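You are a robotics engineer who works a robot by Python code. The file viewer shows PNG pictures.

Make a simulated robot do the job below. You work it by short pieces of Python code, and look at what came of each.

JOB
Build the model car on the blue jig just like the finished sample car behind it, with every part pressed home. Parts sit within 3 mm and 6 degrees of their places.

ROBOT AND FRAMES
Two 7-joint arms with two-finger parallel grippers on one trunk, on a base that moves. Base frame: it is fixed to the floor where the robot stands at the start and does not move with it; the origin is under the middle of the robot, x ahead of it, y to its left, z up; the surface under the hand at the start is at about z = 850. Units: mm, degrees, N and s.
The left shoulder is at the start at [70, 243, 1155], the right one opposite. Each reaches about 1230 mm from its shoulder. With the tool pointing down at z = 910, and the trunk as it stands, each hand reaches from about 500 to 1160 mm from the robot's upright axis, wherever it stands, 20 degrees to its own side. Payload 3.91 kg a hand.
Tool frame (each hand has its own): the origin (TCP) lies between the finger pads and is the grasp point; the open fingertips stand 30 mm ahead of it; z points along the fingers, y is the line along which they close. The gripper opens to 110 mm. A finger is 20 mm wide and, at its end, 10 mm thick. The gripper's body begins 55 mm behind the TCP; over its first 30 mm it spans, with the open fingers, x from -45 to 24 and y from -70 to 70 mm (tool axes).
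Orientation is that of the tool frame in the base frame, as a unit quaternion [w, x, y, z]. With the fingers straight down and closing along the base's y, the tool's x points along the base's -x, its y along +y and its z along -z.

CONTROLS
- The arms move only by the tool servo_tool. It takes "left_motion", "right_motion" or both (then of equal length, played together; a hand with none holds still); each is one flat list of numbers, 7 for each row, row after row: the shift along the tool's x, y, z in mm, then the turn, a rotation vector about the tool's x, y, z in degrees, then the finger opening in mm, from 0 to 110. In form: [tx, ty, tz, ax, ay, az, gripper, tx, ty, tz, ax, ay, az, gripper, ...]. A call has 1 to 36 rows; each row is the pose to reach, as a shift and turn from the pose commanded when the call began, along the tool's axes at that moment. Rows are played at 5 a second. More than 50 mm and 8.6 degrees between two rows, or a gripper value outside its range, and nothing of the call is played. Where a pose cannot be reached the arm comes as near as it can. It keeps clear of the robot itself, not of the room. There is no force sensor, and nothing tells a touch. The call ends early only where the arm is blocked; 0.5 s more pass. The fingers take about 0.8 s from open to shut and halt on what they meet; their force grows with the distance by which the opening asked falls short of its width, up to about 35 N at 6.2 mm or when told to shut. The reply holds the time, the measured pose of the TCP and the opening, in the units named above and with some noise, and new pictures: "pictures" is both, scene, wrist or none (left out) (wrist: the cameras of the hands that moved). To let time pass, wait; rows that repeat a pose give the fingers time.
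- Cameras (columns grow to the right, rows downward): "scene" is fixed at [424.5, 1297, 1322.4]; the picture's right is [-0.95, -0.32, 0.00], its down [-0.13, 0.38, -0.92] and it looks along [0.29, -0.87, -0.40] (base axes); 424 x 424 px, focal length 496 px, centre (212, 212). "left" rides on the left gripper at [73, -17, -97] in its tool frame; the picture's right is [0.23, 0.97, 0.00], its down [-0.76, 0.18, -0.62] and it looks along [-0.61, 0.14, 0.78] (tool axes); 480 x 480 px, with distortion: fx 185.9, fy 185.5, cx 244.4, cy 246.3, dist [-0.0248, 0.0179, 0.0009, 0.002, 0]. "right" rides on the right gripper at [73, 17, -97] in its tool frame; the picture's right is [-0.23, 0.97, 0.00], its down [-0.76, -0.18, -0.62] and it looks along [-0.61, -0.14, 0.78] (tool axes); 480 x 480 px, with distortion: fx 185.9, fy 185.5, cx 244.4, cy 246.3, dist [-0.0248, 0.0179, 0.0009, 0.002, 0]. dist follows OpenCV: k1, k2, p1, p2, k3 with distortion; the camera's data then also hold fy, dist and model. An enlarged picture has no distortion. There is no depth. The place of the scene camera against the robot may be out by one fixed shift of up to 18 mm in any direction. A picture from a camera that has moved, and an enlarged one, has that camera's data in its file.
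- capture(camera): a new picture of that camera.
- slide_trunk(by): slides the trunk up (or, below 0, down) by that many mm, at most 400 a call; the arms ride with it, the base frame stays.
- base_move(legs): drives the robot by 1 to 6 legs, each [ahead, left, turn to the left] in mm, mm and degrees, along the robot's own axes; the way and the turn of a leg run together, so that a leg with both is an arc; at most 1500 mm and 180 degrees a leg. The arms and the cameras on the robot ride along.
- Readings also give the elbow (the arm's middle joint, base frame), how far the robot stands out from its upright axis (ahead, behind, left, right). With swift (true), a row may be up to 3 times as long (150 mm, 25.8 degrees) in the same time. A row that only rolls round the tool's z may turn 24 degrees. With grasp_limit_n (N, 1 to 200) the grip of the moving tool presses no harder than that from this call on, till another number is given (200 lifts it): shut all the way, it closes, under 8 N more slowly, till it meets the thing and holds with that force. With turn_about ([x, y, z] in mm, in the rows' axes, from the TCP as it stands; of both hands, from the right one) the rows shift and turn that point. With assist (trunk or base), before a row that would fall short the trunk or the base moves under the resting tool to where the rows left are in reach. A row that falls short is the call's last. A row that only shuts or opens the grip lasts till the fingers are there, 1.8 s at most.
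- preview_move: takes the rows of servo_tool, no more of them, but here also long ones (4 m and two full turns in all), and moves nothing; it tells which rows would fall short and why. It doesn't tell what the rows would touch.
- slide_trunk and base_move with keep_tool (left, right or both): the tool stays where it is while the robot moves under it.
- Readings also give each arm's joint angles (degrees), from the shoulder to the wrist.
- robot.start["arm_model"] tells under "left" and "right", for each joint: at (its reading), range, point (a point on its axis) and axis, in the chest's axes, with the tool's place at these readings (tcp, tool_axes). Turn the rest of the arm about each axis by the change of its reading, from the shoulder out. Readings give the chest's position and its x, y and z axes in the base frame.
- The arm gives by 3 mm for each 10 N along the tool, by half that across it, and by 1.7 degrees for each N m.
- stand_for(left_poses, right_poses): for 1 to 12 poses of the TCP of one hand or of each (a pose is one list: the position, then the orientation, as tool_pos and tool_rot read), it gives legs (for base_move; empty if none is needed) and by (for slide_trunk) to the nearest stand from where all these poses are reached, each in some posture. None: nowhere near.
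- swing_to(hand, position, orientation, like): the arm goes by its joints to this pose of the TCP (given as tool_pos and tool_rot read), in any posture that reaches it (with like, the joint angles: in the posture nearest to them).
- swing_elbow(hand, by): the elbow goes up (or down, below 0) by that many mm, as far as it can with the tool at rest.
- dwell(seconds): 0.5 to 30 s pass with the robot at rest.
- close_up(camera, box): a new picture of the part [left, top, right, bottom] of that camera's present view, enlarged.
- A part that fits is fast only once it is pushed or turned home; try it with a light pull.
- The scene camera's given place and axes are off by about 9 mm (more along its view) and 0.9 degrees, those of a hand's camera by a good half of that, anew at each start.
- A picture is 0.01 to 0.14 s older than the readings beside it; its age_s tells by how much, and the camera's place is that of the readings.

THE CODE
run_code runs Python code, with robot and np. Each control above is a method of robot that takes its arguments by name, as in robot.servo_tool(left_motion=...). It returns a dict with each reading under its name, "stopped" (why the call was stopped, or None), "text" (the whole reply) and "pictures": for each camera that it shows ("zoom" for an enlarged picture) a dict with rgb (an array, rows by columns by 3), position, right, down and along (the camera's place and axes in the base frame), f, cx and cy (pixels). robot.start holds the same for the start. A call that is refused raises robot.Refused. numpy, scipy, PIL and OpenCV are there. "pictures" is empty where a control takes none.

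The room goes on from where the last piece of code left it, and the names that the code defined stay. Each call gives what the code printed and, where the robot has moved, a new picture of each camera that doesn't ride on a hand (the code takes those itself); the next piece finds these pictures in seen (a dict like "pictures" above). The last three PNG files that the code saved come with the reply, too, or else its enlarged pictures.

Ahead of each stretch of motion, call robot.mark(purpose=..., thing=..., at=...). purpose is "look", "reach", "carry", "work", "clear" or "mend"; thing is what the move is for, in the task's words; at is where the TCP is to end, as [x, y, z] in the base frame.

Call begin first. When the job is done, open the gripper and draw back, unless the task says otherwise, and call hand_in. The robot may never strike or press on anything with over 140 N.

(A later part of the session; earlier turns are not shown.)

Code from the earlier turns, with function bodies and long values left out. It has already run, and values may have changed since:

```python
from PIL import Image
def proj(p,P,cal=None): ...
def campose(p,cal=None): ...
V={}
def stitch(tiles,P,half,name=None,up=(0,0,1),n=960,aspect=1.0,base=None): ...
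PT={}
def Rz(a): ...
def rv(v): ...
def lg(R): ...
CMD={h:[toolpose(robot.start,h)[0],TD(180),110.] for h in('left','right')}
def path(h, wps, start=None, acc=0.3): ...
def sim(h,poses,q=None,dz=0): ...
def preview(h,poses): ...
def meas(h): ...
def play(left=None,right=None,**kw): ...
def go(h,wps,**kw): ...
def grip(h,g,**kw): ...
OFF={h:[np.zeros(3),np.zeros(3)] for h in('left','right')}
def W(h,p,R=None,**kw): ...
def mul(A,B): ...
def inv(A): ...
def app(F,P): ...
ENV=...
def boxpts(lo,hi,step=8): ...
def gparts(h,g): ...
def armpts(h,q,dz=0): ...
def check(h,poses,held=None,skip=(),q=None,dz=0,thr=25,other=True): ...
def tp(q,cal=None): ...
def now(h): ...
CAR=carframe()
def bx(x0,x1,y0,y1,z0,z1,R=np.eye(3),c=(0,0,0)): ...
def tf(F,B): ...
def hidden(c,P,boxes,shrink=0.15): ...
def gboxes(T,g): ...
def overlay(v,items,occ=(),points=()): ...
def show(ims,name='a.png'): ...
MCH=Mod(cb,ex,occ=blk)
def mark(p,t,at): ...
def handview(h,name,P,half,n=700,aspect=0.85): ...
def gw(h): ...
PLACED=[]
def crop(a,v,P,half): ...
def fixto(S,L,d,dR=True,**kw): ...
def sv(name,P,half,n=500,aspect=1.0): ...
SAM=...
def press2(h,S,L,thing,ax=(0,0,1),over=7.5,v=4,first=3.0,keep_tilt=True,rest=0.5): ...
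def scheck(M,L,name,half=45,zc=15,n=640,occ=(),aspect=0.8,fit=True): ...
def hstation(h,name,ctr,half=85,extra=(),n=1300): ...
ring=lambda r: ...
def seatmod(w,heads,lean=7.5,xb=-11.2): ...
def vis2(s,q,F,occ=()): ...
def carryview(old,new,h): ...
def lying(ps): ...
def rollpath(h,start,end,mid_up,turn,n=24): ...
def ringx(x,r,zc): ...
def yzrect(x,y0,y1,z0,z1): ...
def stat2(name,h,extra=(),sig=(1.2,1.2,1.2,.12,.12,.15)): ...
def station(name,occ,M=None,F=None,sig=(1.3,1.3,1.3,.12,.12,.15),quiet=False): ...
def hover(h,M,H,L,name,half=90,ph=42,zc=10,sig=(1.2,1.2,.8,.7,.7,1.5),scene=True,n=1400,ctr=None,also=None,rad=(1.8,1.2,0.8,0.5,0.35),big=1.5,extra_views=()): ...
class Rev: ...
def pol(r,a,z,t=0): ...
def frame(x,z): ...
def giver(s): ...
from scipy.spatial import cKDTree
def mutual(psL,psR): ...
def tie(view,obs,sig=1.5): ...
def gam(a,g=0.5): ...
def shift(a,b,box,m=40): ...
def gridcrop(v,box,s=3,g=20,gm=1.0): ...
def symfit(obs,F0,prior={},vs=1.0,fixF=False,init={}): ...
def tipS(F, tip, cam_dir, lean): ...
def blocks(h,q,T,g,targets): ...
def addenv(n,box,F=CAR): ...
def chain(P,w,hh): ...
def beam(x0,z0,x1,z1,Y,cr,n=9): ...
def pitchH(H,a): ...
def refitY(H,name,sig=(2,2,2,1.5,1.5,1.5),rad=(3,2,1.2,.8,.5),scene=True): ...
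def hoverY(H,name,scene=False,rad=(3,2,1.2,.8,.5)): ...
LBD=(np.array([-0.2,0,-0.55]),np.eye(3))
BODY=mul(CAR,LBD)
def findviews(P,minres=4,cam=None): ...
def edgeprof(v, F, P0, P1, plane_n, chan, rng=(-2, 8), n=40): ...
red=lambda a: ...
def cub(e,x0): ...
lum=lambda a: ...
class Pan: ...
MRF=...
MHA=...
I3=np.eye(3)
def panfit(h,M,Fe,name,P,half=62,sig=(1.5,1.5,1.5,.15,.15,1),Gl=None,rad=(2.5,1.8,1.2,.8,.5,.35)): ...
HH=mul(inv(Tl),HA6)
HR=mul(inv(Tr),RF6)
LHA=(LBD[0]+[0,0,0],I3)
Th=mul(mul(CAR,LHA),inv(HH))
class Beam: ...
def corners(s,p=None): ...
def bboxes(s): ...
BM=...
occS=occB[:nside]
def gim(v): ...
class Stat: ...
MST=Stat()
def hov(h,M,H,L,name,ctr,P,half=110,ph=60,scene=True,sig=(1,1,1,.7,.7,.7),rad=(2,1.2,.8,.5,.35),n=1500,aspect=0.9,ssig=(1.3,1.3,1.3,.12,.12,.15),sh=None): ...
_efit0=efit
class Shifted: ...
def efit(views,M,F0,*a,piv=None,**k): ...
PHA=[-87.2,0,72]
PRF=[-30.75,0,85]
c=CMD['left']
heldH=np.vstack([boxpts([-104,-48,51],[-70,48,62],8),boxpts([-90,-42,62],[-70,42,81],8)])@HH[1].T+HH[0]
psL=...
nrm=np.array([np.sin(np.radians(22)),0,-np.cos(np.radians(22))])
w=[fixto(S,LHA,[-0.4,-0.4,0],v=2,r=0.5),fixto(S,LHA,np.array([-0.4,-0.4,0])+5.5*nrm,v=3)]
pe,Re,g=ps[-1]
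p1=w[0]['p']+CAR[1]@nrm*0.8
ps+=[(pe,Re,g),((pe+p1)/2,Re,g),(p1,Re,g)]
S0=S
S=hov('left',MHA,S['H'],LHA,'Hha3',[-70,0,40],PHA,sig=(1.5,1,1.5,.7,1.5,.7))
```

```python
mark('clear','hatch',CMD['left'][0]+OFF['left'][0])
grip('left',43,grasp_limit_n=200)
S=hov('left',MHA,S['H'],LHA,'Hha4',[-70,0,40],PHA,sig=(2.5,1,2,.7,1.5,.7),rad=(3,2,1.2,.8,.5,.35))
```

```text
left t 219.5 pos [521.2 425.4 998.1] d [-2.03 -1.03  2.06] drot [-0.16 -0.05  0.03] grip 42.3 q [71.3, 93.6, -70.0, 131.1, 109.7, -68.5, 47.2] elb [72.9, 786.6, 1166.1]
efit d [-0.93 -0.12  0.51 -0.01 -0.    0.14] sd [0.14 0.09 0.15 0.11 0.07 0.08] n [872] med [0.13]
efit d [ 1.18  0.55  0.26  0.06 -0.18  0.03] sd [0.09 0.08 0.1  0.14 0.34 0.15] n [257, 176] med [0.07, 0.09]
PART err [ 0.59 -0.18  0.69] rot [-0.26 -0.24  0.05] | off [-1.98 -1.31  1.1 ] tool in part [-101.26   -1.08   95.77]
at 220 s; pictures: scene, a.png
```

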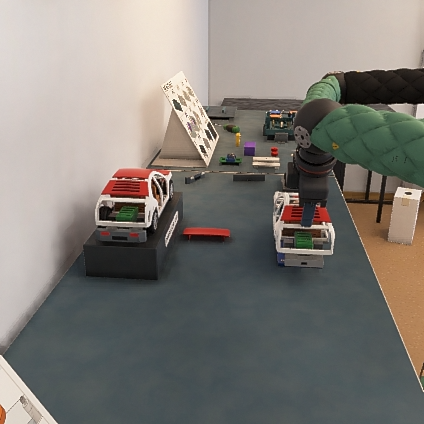

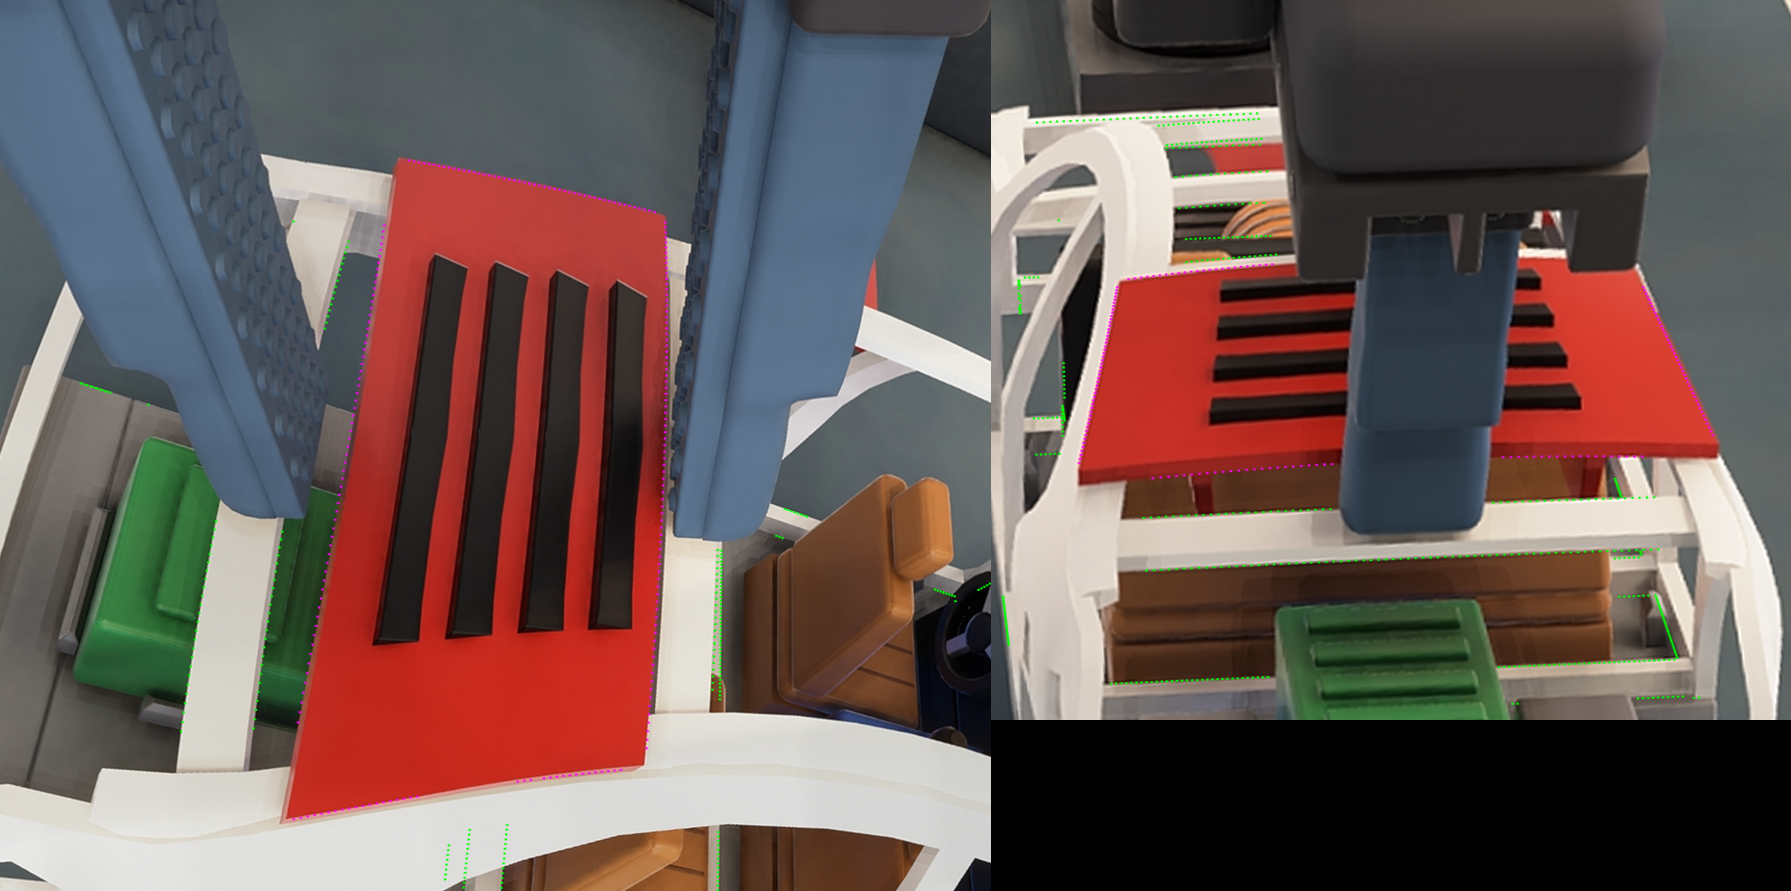

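```python
class Only:
    def __init__(s,names):s.n=names
    def vis(s,q,F,occ=()):
        cl=app(inv(F),campose(q)[0]);s.P=np.vstack([BM[n].pts(cl) for n in s.n]);s.D=np.tile([0,1.,0],(len(s.P),1));Pw=app(F,s.P);uv=proj(q,Pw);H_,W_=q['rgb'].shape[:2]
        return (uv[:,0]>8)&(uv[:,0]<W_-8)&(uv[:,1]>8)&(uv[:,1]<H_-8)&~hidden(campose(q)[0],Pw,list(occ)+[tf(F,B) for B in occS],0)
sv('t0',app(SAM,[-100,0,62]),62,n=1000,aspect=0.6);sv('t1',app(CAR,[-100,0,62]),62,n=1000,aspect=0.6);ims=[]
for v,F,oc in(('t0',mul(SAM,LBD),[]),('t1',BODY,gboxes(S['T'],gw('left')))):
    Fb=efit([v],Only(['deck']),F,oc,sig=(.01,.01,2,.01,.01,.01),axes=F[1],rad=(1.5,1,.5));Fh=efit([v],MHA,F,oc,sig=(.01,1,2,.01,.01,.01),axes=F[1],rad=(1.5,1,.5))
    print(v,'hatch - deck',(Fh[0]-Fb[0])@F[1]);ims.append(V[v]['rgb'])
show(ims)
```

```text
efit d [-0.    0.   -0.88 -0.   -0.    0.  ] sd [0.01 0.01 0.05 0.01 0.01 0.01] n [134] med [0.07]
efit d [-0.    0.67 -0.28 -0.    0.    0.  ] sd [0.01 0.09 0.05 0.01 0.01 0.01] n [260] med [0.07]
t0 hatch - deck [-0.    0.67  0.61]
efit d [ 0.    0.    0.03 -0.    0.    0.  ] sd [0.01 0.01 0.05 0.01 0.01 0.01] n [116] med [0.07]
efit d [-0.   -0.36  0.86 -0.    0.    0.  ] sd [0.01 0.08 0.07 0.01 0.01 0.01] n [177] med [0.14]
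t1 hatch - deck [-0.   -0.36  0.83]
at 220 s; pictures: a.png
```

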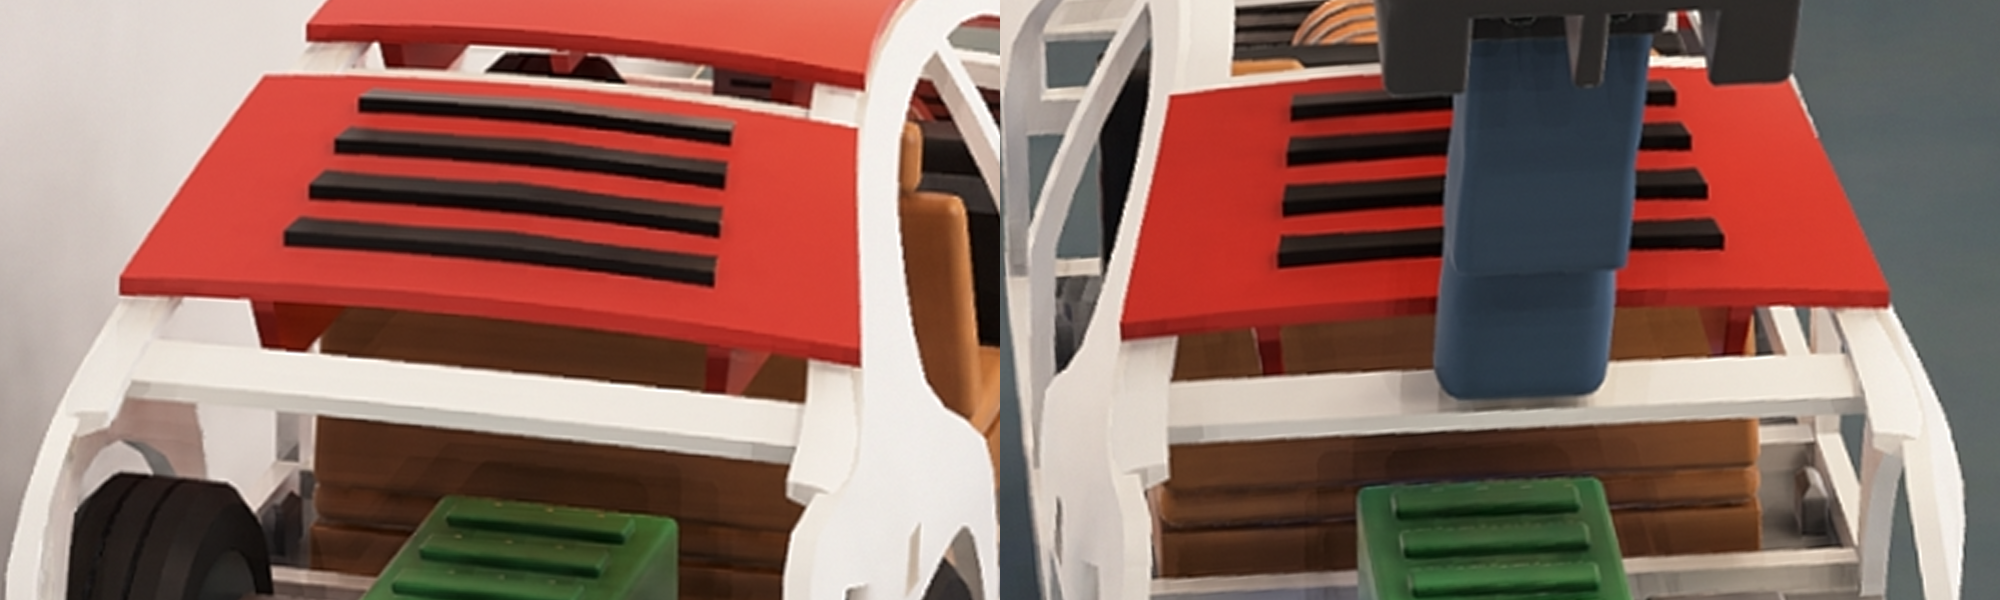

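```python
c=CMD['left'];z=c[1][:,2];p0=c[0]+(S0['T'][0]*0)+CAR[1]@np.array([1.0,0,0.5])
ps=[(p0-4*z,c[1],43),(p0-10*z,c[1],43),(p0-11*z,c[1],30),(p0-11*z,c[1],8),(p0-10*z,c[1],8),(p0-6*z,c[1],8),(p0-2*z,c[1],8),(p0+2.5*z,c[1],8),(p0+2.5*z,c[1],8)]
mark('work','hatch',p0-5*z+OFF['left'][0])
play(left=ps)
T=now('left');print('tool in car',mul(inv(CAR),T)[0],'give along tool',(T[0]-CMD['left'][0]-OFF['left'][0])@z,(meas('left')[0]-CMD['left'][0]-OFF['left'][0])@z)
Hn=mul(inv(T),S['Fp'])
S1=hov('left',MHA,Hn,LHA,'Hha5',[-70,0,40],PHA,sig=(2.5,1,2,.7,1.5,.7),rad=(3,2,1.2,.8,.5,.35))
```

```text
left t 222.2 pos [ 521.5  425.8 1001.7] d [-2.23  1.48  7.37] drot [-0.05 -0.01  0.14] grip 7.3 q [71.1, 93.4, -69.4, 131.0, 109.8, -68.9, 47.4] elb [74.5, 783.4, 1168.3]
tool in car [-101.94   -0.94   98.53] give along tool -5.374900910418927 -6.883729218174525
efit d [-0.48  0.18 -0.7  -0.   -0.06  0.09] sd [0.13 0.09 0.15 0.11 0.07 0.08] n [1014] med [0.13]
efit d [-0.46  0.07 -0.92 -0.18 -0.23 -0.05] sd [0.14 0.07 0.11 0.16 0.36 0.23] n [140, 205] med [0.08, 0.09]
PART err [ 0.67 -0.15  0.57] rot [-0.43 -0.4  -0.09] | off [-2.36  1.22  6.29] tool in part [-101.64   -1.04   99.42]
at 222 s; pictures: scene, a.png
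```

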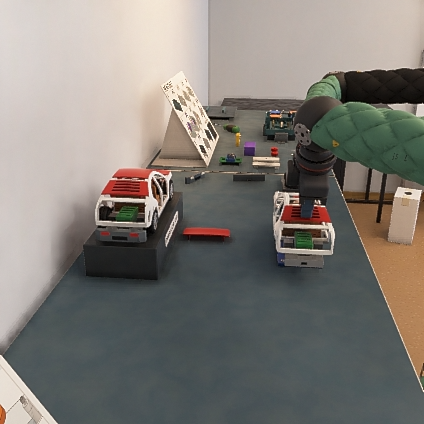

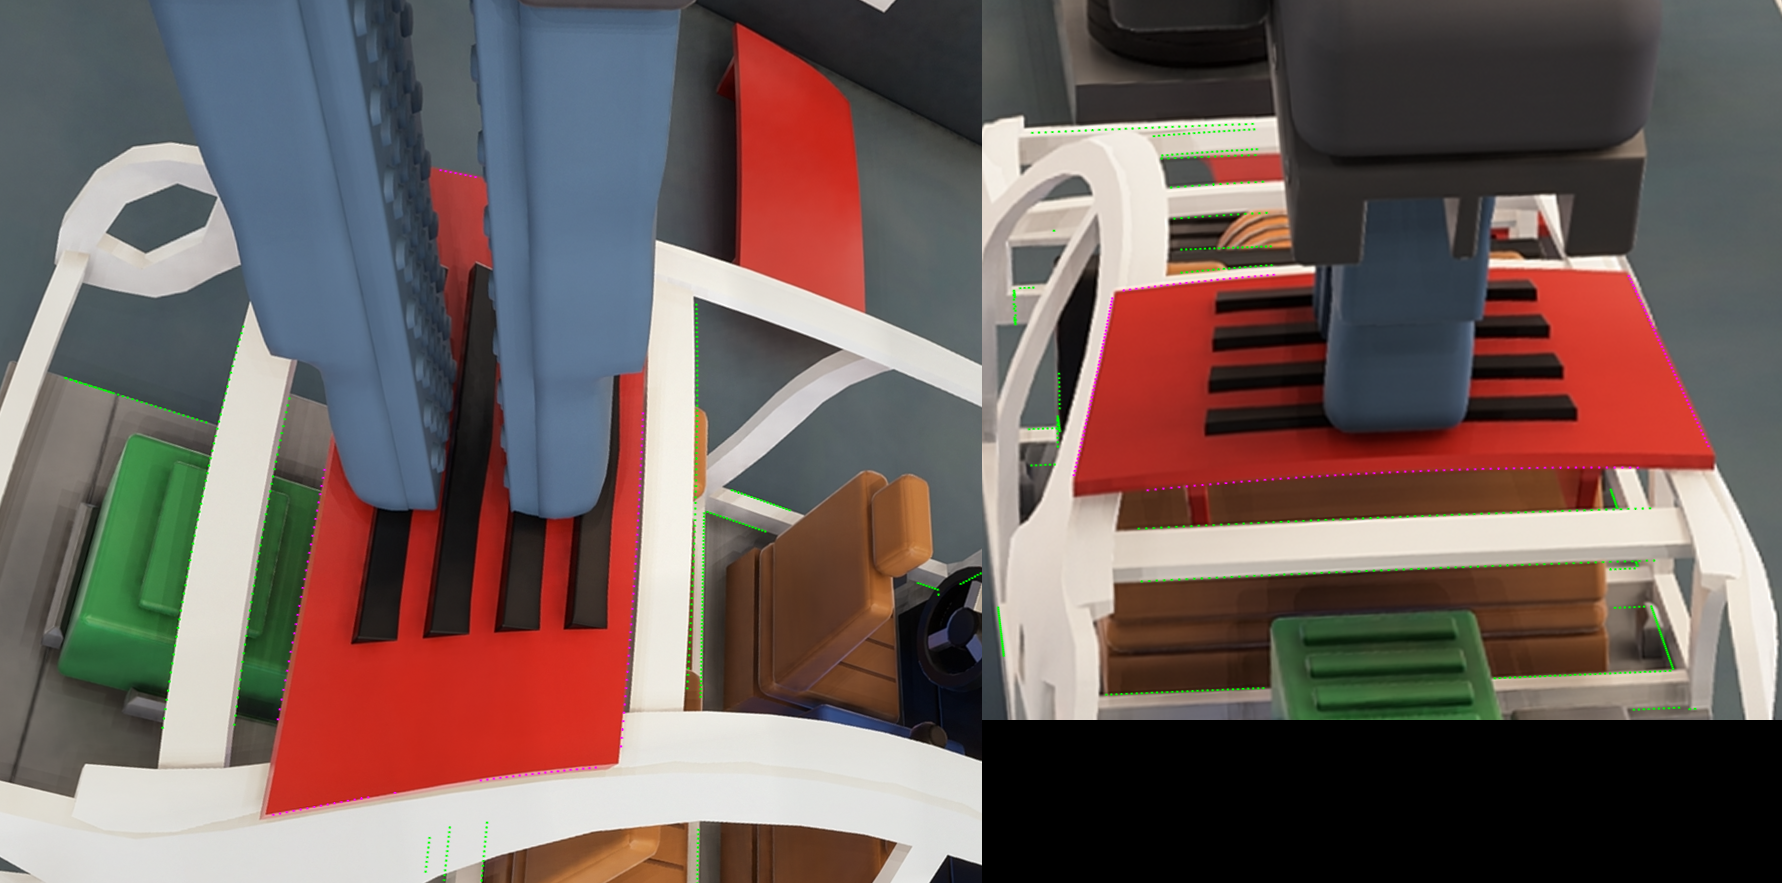

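```python
LHA=(S1['Lp'][0]*0+[0.3,0,0.0],I3);PLACED.append((MHA,LHA))
for i,B in enumerate(MHA.at(mul(CAR,LHA))[:3]):ENV['haP%d'%i]=B
rm=(PT['hoodFL']+PT['hoodNL'])/2;fm=(PT['hoodFR']+PT['hoodNR'])/2
yw=np.degrees(np.arctan2(*(PT['hoodFL']+PT['hoodFR']-PT['hoodNL']-PT['hoodNR'])[[1,0]]))-90
HD=(rm-Rz(yw)@[68,0,50.8],Rz(yw));print(HD[0],yw,[app(inv(HD),PT[k]) for k in('hoodFL','hoodNL','hoodFR','hoodNR')])
GDl=tipS((np.zeros(3),I3),[91.6,0,45],-90,-9);GD=mul(HD,GDl)
c=CMD['left'];z=c[1][:,2]
psL=path('left',[dict(p=c[0]-14*z,v=10,r=4),dict(p=c[0]-55*z+[15,0,0],g=20,r=30),dict(p=[670,400,1040],g=50,R=rv(0.6*lg(GD[1]@c[1].T))@c[1],r=60),W('left',GD[0]-90*GD[1][:,2],GD[1],g=64,r=35),W('left',GD[0]-26*GD[1][:,2],GD[1],g=64,v=25)])
qL=check('left',psL,thr=12,other=False)
LRF=(np.array([0.,0,-0.1]),I3);Tf=mul(mul(CAR,LRF),inv(HR));c=CMD['right']
heldR=boxpts([-59,-37,72],[-2.6,37,88],8)@HR[1].T+HR[0]
ENV.pop('roof',None)
psR=path('right',[dict(p=c[0]+[0,0,12],v=6,r=4),dict(p=c[0]+[-5,25,130],v=30,r=60),W('right',Tf[0]+[8,-60,52],Tf[1],r=40,v=36),W('right',Tf[0]+[0,0,36],Tf[1],r=12,v=22),W('right',Tf[0]+[0,0,14],Tf[1],v=10)])
qR=check('right',psR,held=heldR,thr=5,other=False)
def armgap(psL,psR):
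    n=max(len(psL),len(psR));psL=psL+[psL[-1]]*(n-len(psL));psR=psR+[psR[-1]]*(n-len(psR));SL=sim('left',psL);SR=sim('right',psR);o=[]
    for (p,R,g),(p2,R2,g2),(q,_),(q2,_) in zip(psL,psR,SL,SR):
        A=np.vstack(list(gparts('left',max(g,8)).values()))[::2]@R.T+p;B=np.vstack(list(gparts('right',max(g2,8)).values()))[::2]@R2.T+p2;a=armpts('left',q);b=armpts('right',q2);tA=cKDTree(A);ta=cKDTree(a)
        o.append(round(min(tA.query(B)[0].min(),tA.query(b)[0].min()-60,ta.query(B)[0].min()-60,ta.query(b)[0].min()-120)))
    return o
print(len(psL),len(psR),armgap(psL,psR));print(preview('left',psL))
```

```text
[733.6  415.88 814.48] -76.18006903608483 [array([68.1 , 52.18, 50.64]), array([ 67.9 , -52.18,  50.96]), array([117.  ,  50.56,  44.17]), array([117.2 , -48.81,  43.81])]
left 15 rows; ik err 0.2 q end [  76.   52.  -77.  103.   78. -102.   63.] {'fing-cage101': (11.5, 0), 'fing-cage102': (8.2, 0), 'fing-cage103': (8.2, 0), 'fing-cage104': (8.2, 0), 'fing-cage105': (8.4, 0), 'fing-haP0': (1.1, 0), 'fing-haP1': (1.0, 0), 'fing-haP2': (1.2, 0)}
right 20 rows; ik err 0.1 q end [ 92.  -7. -86.  94. -88.  94. -91.] {'held-cage5': (4.1, 19), 'held-cage6': (3.2, 19), 'held-cage7': (3.2, 19), 'held-cage8': (3.9, 19), 'held-cage49': (4.1, 19), 'held-cage50': (3.2, 19), 'held-cage51': (3.2, 19), 'held-cage52': (3.9, 19)}
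15 20 [316, 320, 323, 317, 300, 271, 236, 189, 132, 94, 78, 80, 75, 60, 50, 36, 24, 20, 17, 16]
every row is in reach
at 222 s; pictures: scene
```

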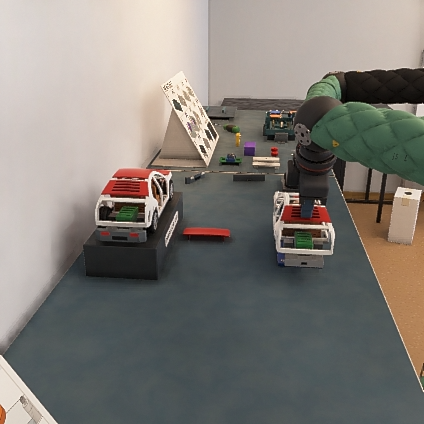

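```python
c=CMD['left'];z=c[1][:,2]
for wp in([735,440,1010],[720,480,1040],[700,520,1060],[650,560,1080]):
    psL=path('left',[dict(p=c[0]-14*z,v=10,r=4),dict(p=c[0]-55*z+[15,0,0],g=20,r=30),W('left',wp,GD[1],g=64)])
    q=check('left',psL,thr=0,other=False)
    print(wp,armgap(psL,psR)[-8:],blocks('left',q,psL[-1][:2],64,[app(CAR,p) for p in([-30,-40,85],[-30,0,85],[-30,40,85])]))
```

```text
left 11 rows; ik err 0.2 q end [  79.   62.  -72.  104.   82. -107.   53.] {}
[735, 440, 1010] [101, 83, 76, 73, 65, 61, 63, 65] [(-9, 171), (6, 140), (18, 113)]
left 11 rows; ik err 0.2 q end [  80.   66.  -70.  104.   83. -109.   50.] {}
[720, 480, 1040] [115, 98, 87, 75, 68, 66, 66, 66] [(6, 168), (19, 141), (34, 119)]
left 10 rows; ik err 0.2 q end [  80.   69.  -68.  105.   84. -110.   47.] {}
[700, 520, 1060] [139, 113, 98, 86, 78, 76, 75, 72] [(19, 157), (33, 134), (45, 116)]
left 10 rows; ik err 0.2 q end [  79.   76.  -66.  109.   86. -111.   44.] {}
[650, 560, 1080] [168, 137, 117, 98, 81, 77, 79, 81] [(43, 128), (57, 113), (69, 93)]
at 222 s; pictures: none, as the robot has not moved
```

```python
psL=path('left',[dict(p=c[0]-14*z,v=10,r=4),dict(p=c[0]-55*z+[15,0,0],g=20,r=30),W('left',[705,510,1055],GD[1],g=64)])
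mark('carry','roof panel',Tf[0])
play(left=psL,right=psR)
S=hov('right',MRF,HR,LRF,'Hrf',[-20,0,40],PRF,half=120)
```

```text
left t 226.6 pos [ 705.9  510.2 1054.2] d [-1.  -0.8  0.1] drot [ 0.24 -0.01 -0.12] grip 64.3 q [84.6, 69.7, -72.4, 107.0, 85.0, -109.4, 49.1] elb [291.2, 738.1, 1142.9]
right t 226.6 pos [ 537.4  355.7 1025. ] d [-1.58 -2.74  1.3 ] drot [-0.16  0.18 -0.11] grip 55.6 q [92.9, -6.5, -85.1, 96.4, -87.3, 93.9, -89.3] elb [600.7, -141.3, 1180.7]
efit d [-0.83  0.21  2.21 -0.   -0.02  0.21] sd [0.08 0.07 0.16 0.11 0.09 0.07] n [850] med [0.1]
efit d [ 0.03  0.07  0.25  0.21  0.26 -0.06] sd [0.08 0.08 0.07 0.14 0.13 0.15] n [207, 151] med [0.11, 0.15]
PART err [-0.03 -0.45 12.09] rot [-0.12  0.1  -0.31] | off [-1.9  -1.96 -0.66] tool in part [-30.55  -0.31 109.77]
at 227 s; pictures: scene, a.png
```

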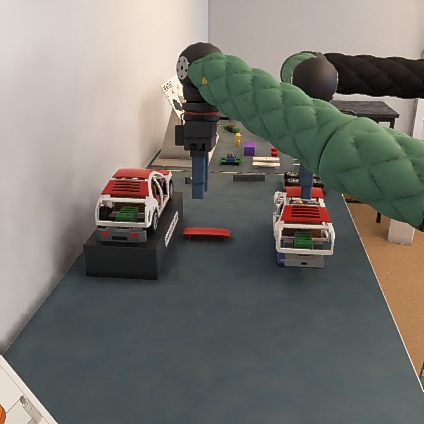

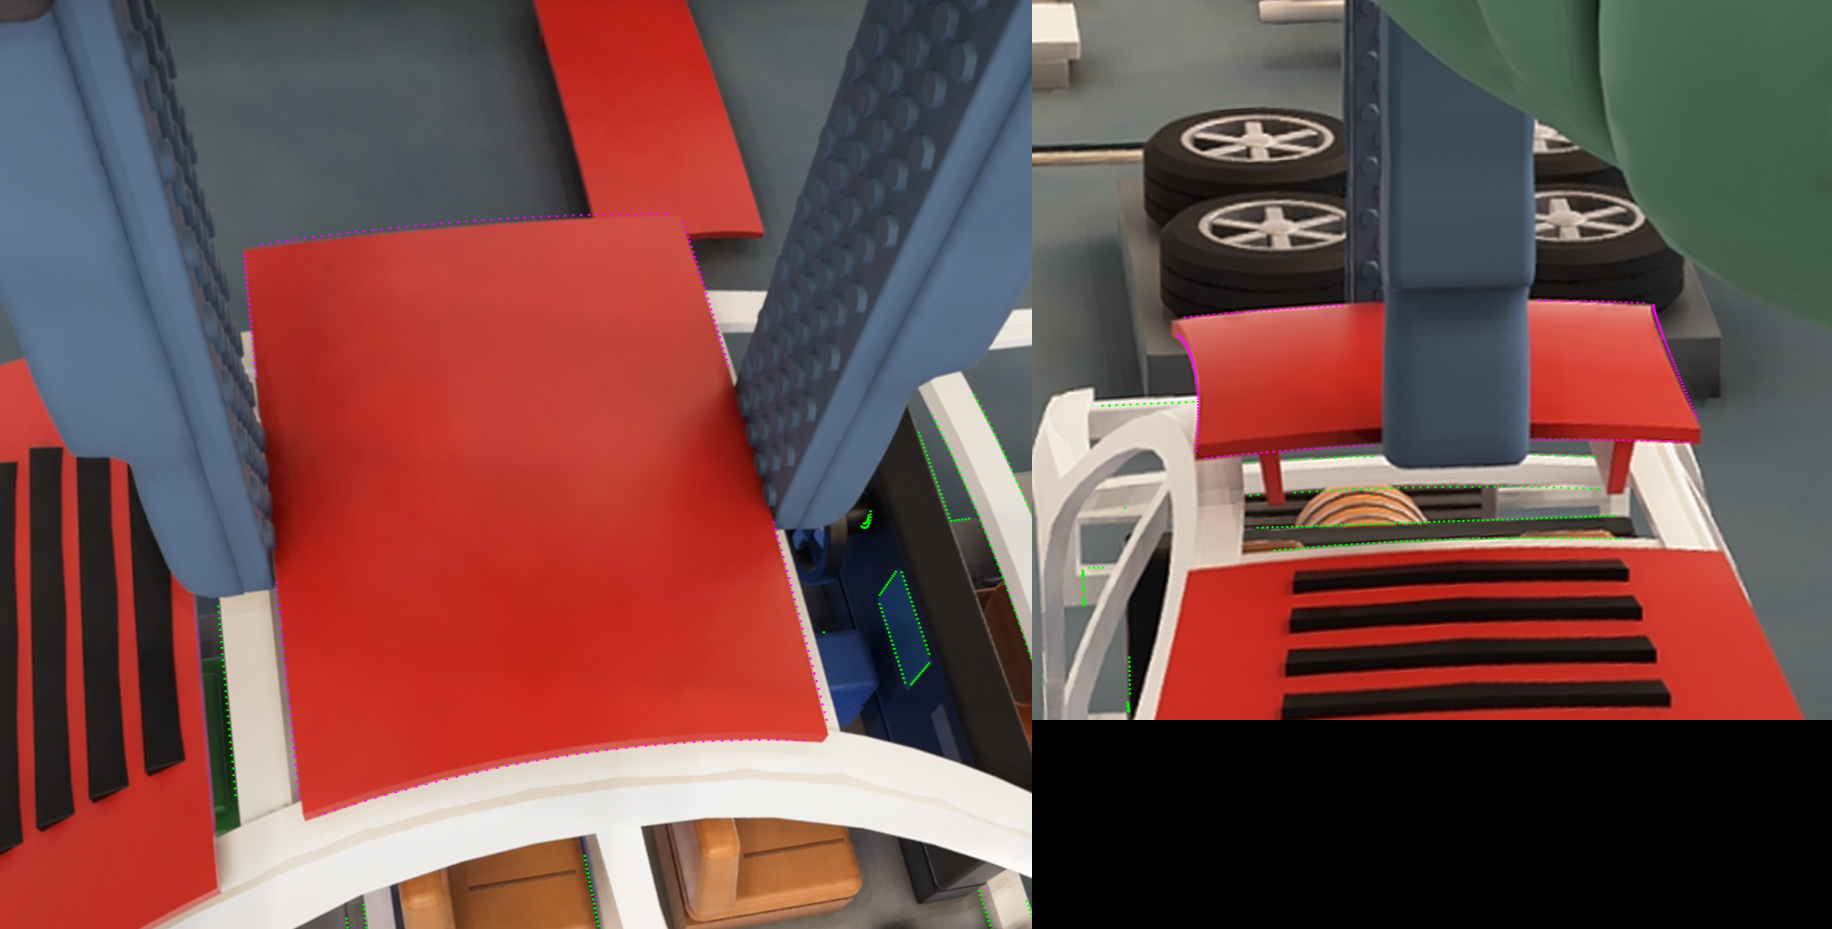

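```python
e=press2('right',S,LRF,'roof panel',over=6.5,v=4,first=2.0,keep_tilt=False,rest=0.7)
S0=S
S=hov('right',MRF,S['H'],LRF,'Hrf2',[-20,0,40],PRF,half=120,sig=(1.5,1,2,.7,1.5,.7),rad=(3,2,1.2,.8,.5,.35))
```

```text
right t 228.4 pos [ 536.9  356.3 1013.5] d [-2.47 -2.24  2.59] drot [-0.18  0.07  0.03] grip 55.6 q [92.4, -6.5, -85.9, 96.5, -88.2, 93.3, -89.7] elb [601.9, -144.9, 1178.7]
  part by camera pose [-0.95 -0.03  4.17] by reading [ 0.15 -0.05  2.55] give [-0.86 -0.57  4.89]
efit d [-0.88 -0.01  3.32 -0.   -0.    0.18] sd [0.1  0.08 0.19 0.11 0.08 0.08] n [872] med [0.1]
efit d [ 0.09  0.06 -0.29 -0.48 -0.16  0.04] sd [0.09 0.08 0.07 0.13 0.13 0.16] n [208, 144] med [0.12, 0.13]
PART err [ 0.08 -0.34  0.59] rot [-0.3  -0.12  0.23] | off [-2.37 -2.07  0.91] tool in part [-30.57  -0.58 110.05]
at 228 s; pictures: scene, a.png
```

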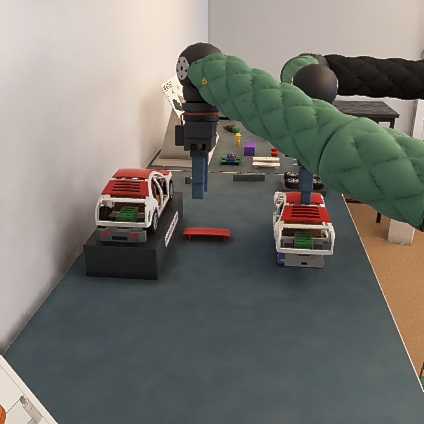

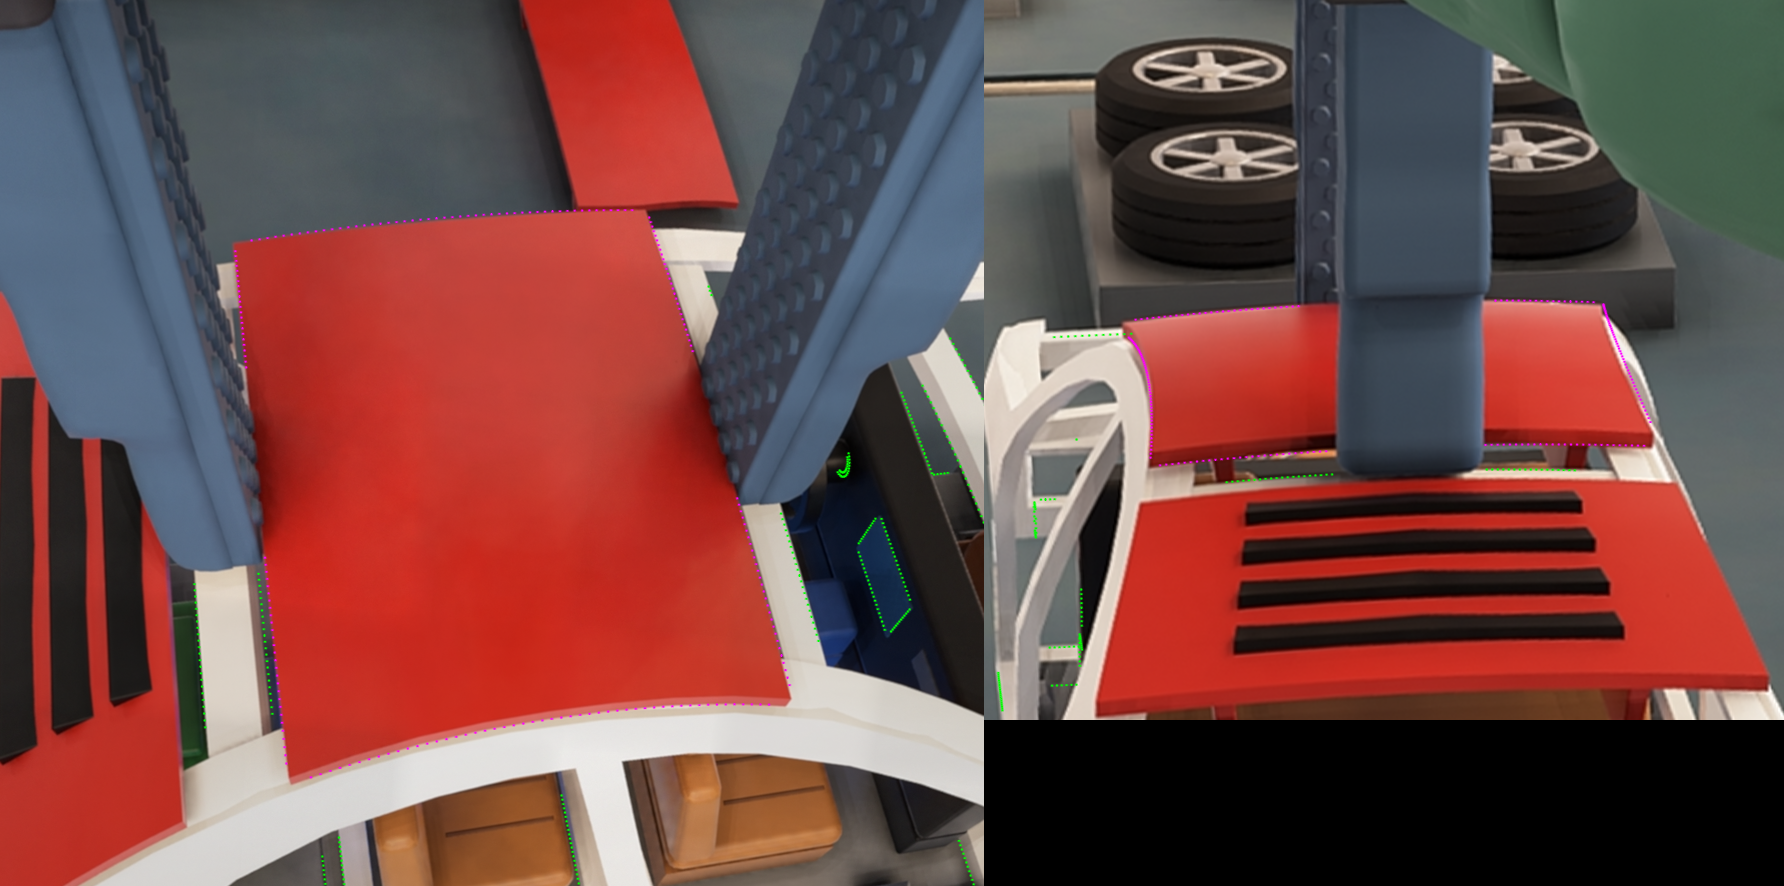

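```python
c=CMD['right'];zt_=mul(inv(CAR),S['T'])[0][2]-30;print(zt_)
mark('clear','roof panel',c[0]+[0,0,12])
grip('right',61,grasp_limit_n=200)
p0=c[0]+[0,0,0.9];U=np.array([0,0,1.]);h0=87.7-zt_
ps=[(p0+5*U,c[1],61),(p0+(h0+4)*U,c[1],61),(p0+(h0+6)*U,c[1],40),(p0+(h0+6)*U,c[1],14),(p0+(h0+5)*U,c[1],6),(p0+(h0+2)*U,c[1],6),(p0+(h0-2.5)*U,c[1],6),(p0+(h0-8)*U,c[1],6),(p0+(h0-8)*U,c[1],6)]
mark('work','roof panel',p0+h0*U+OFF['right'][0])
play(right=ps)
Hn=mul(inv(now('right')),S['Fp'])
S1=hov('right',MRF,Hn,LRF,'Hrf3',[-20,0,40],PRF,half=120,sig=(2.5,1,3,.7,1.5,.7),rad=(3,2,1.2,.8,.5,.35))
```

```text
80.5459919241382
right t 229.2 pos [ 538.7  356.5 1012.5] d [-0.67 -2.04  1.59] drot [-0.08  0.2   0.04] grip 61.0 q [92.4, -6.4, -85.9, 96.5, -88.2, 93.2, -89.8] elb [601.9, -144.9, 1178.7]
right t 231.8 pos [ 537.6  356.6 1019.9] d [-1.77 -1.94  8.93] drot [-0.03 -0.25  0.03] grip 5.7 q [92.8, -6.5, -85.6, 96.3, -88.1, 93.4, -89.8] elb [604.1, -143.8, 1181.5]
efit d [ 0.15 -0.02  1.71 -0.01  0.02  0.25] sd [0.08 0.08 0.16 0.11 0.07 0.08] n [1057] med [0.13]
efit d [-0.35  0.81  0.02  0.13 -3.92  0.38] sd [0.06 0.09 0.06 0.16 0.13 0.13] n [141, 166] med [0.07, 0.1]
PART err [-0.46  0.62 -1.11] rot [-0.16 -4.06  0.34] | off [-2.35 -1.16  7.15] tool in part [-28.64  -1.29 117.98]
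at 232 s; pictures: scene, a.png
```

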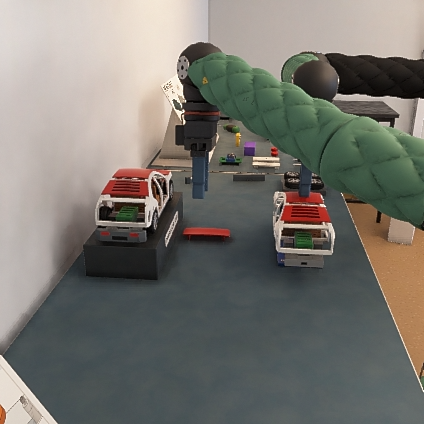

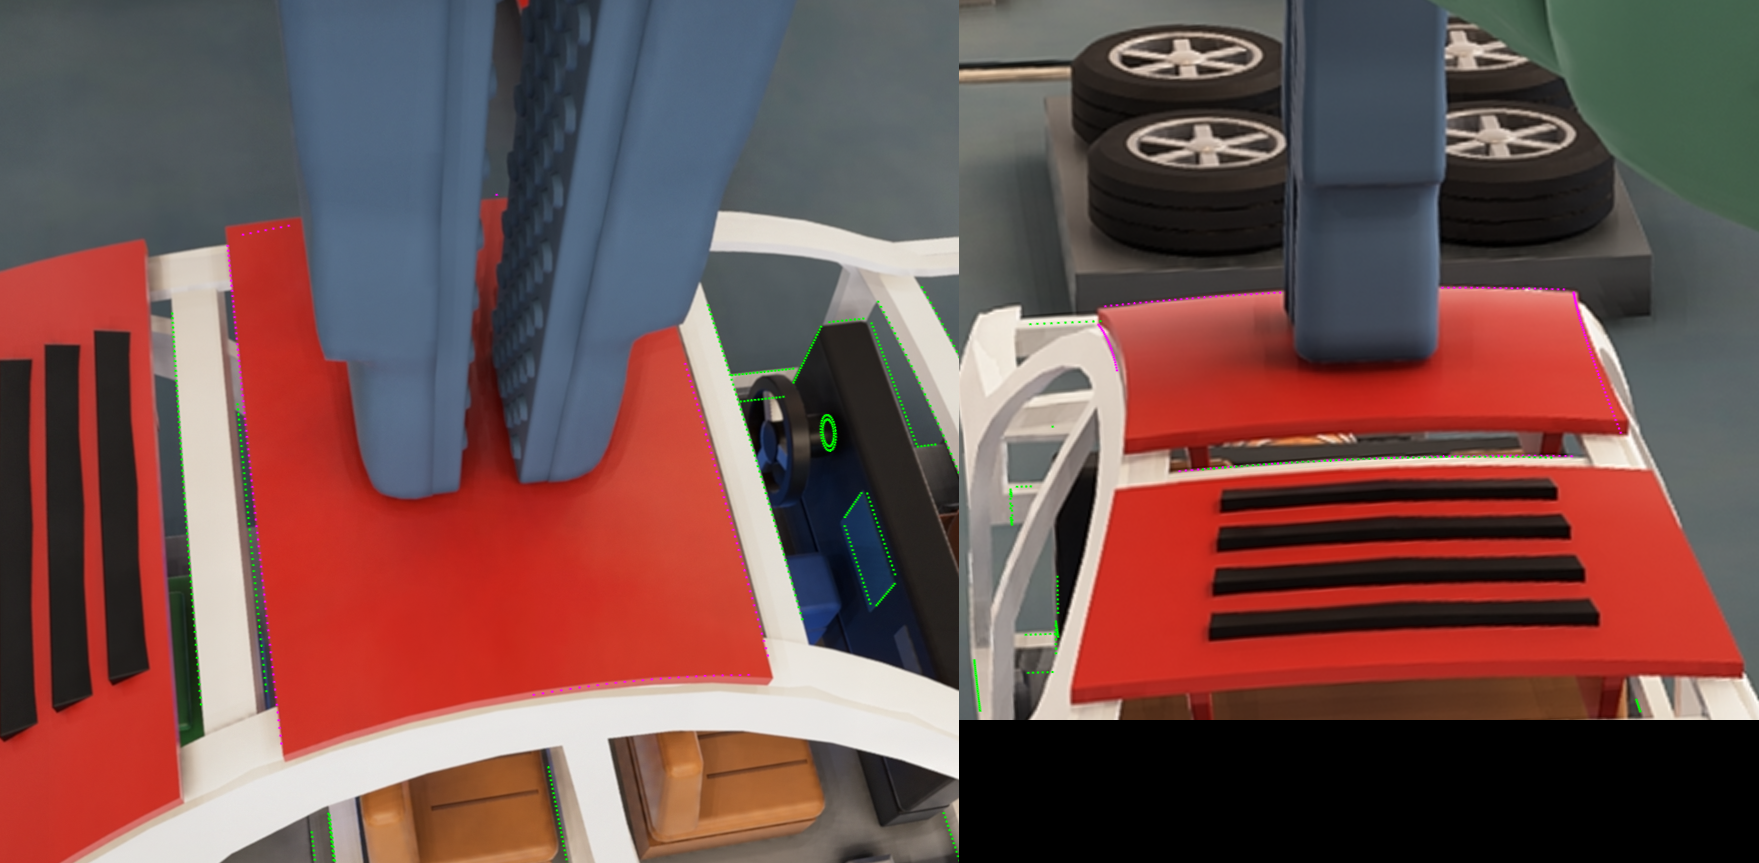

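```python
occ=gboxes(S1['T'],gw('right'));pl=[B for m,l in PLACED for B in m.at(mul(CAR,l))]
F=efit(['Hrf3','Hrf3s'],MRF,mul(CAR,(np.array([0,0,.3]),I3)),occ,sig=(1,1,1,.5,.5,.5),axes=CAR[1],rad=(1,.7,.5,.35),piv=PRF)
sv('t0',app(SAM,[-45,0,82]),55,n=1000,aspect=0.5);sv('t1',app(CAR,[-45,0,82]),55,n=1000,aspect=0.5);ims=[]
for v,F,oc in(('t0',mul(SAM,(np.array([0,0,-.5]),I3)),[]),('t1',CAR,occ)):
    Fb=efit([v],MHA,F,oc,sig=(.01,1,2,.01,.01,.01),axes=F[1],rad=(1,.5));Fh=efit([v],MRF,F,oc,sig=(.01,1,2,.01,.01,.01),axes=F[1],rad=(1,.5))
    print(v,'roof - hatch',(Fh[0]-Fb[0])@F[1]);ims.append(V[v]['rgb'])
show(ims)
```

```text
efit d [ 0.01 -0.37  0.33 -0.1  -0.11  0.25] sd [0.07 0.08 0.07 0.16 0.13 0.14] n [177, 176] med [0.07, 0.14]
efit d [-0.    0.74 -0.33  0.   -0.   -0.  ] sd [0.01 0.09 0.05 0.01 0.01 0.01] n [127] med [0.05]
efit d [-0.   -0.01 -0.01 -0.   -0.    0.  ] sd [0.01 0.21 0.07 0.01 0.01 0.01] n [243] med [0.12]
t0 roof - hatch [ 0.   -0.74  0.33]
efit d [-0.   -0.21  0.28 -0.    0.    0.  ] sd [0.01 0.08 0.05 0.01 0.01 0.01] n [136] med [0.06]
efit d [ 0.    0.17  0.57 -0.   -0.    0.  ] sd [0.01 0.2  0.06 0.01 0.01 0.01] n [198] med [0.16]
t1 roof - hatch [0.   0.38 0.29]
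at 232 s; pictures: a.png
```

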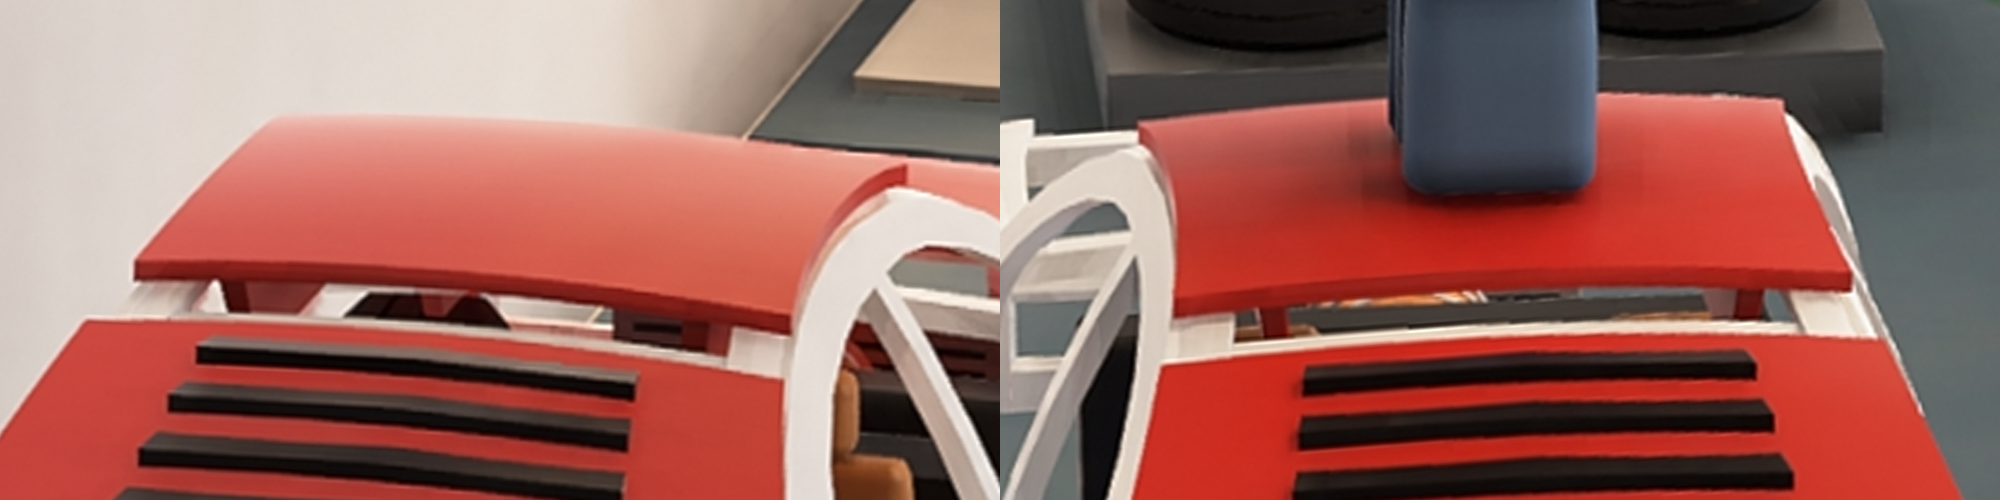

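```python
LRF=(np.array([0,0,.3]),I3);PLACED.append((MRF,LRF))
for i,B in enumerate(MRF.at(mul(CAR,LRF))[:3]):ENV['rfP%d'%i]=B
Pw=(PT['w1']+PT['w4'])/2-[0,0,10]
q=stitch(V['Scar']['tiles'],Pw,70,'Swh',n=1300,aspect=0.5)
q2=stitch(V['S0r']['tiles'],Pw,70,'Swh0',n=1300,aspect=0.5)
Image.fromarray(np.vstack([gam(q['rgb'],.6),gam(q2['rgb'],.6)])).save('a.png')
q3=stitch(V['R0a']['tiles'],Pw,75,'Rwh0',up=(1,0,0),n=1100,aspect=1.0);show([gam(q3['rgb'],.6)],'b.png')
show([gam(V['LsamF']['rgb'],.7)],'c.png')
```

```text
at 232 s; pictures: a.png, b.png, c.png
```

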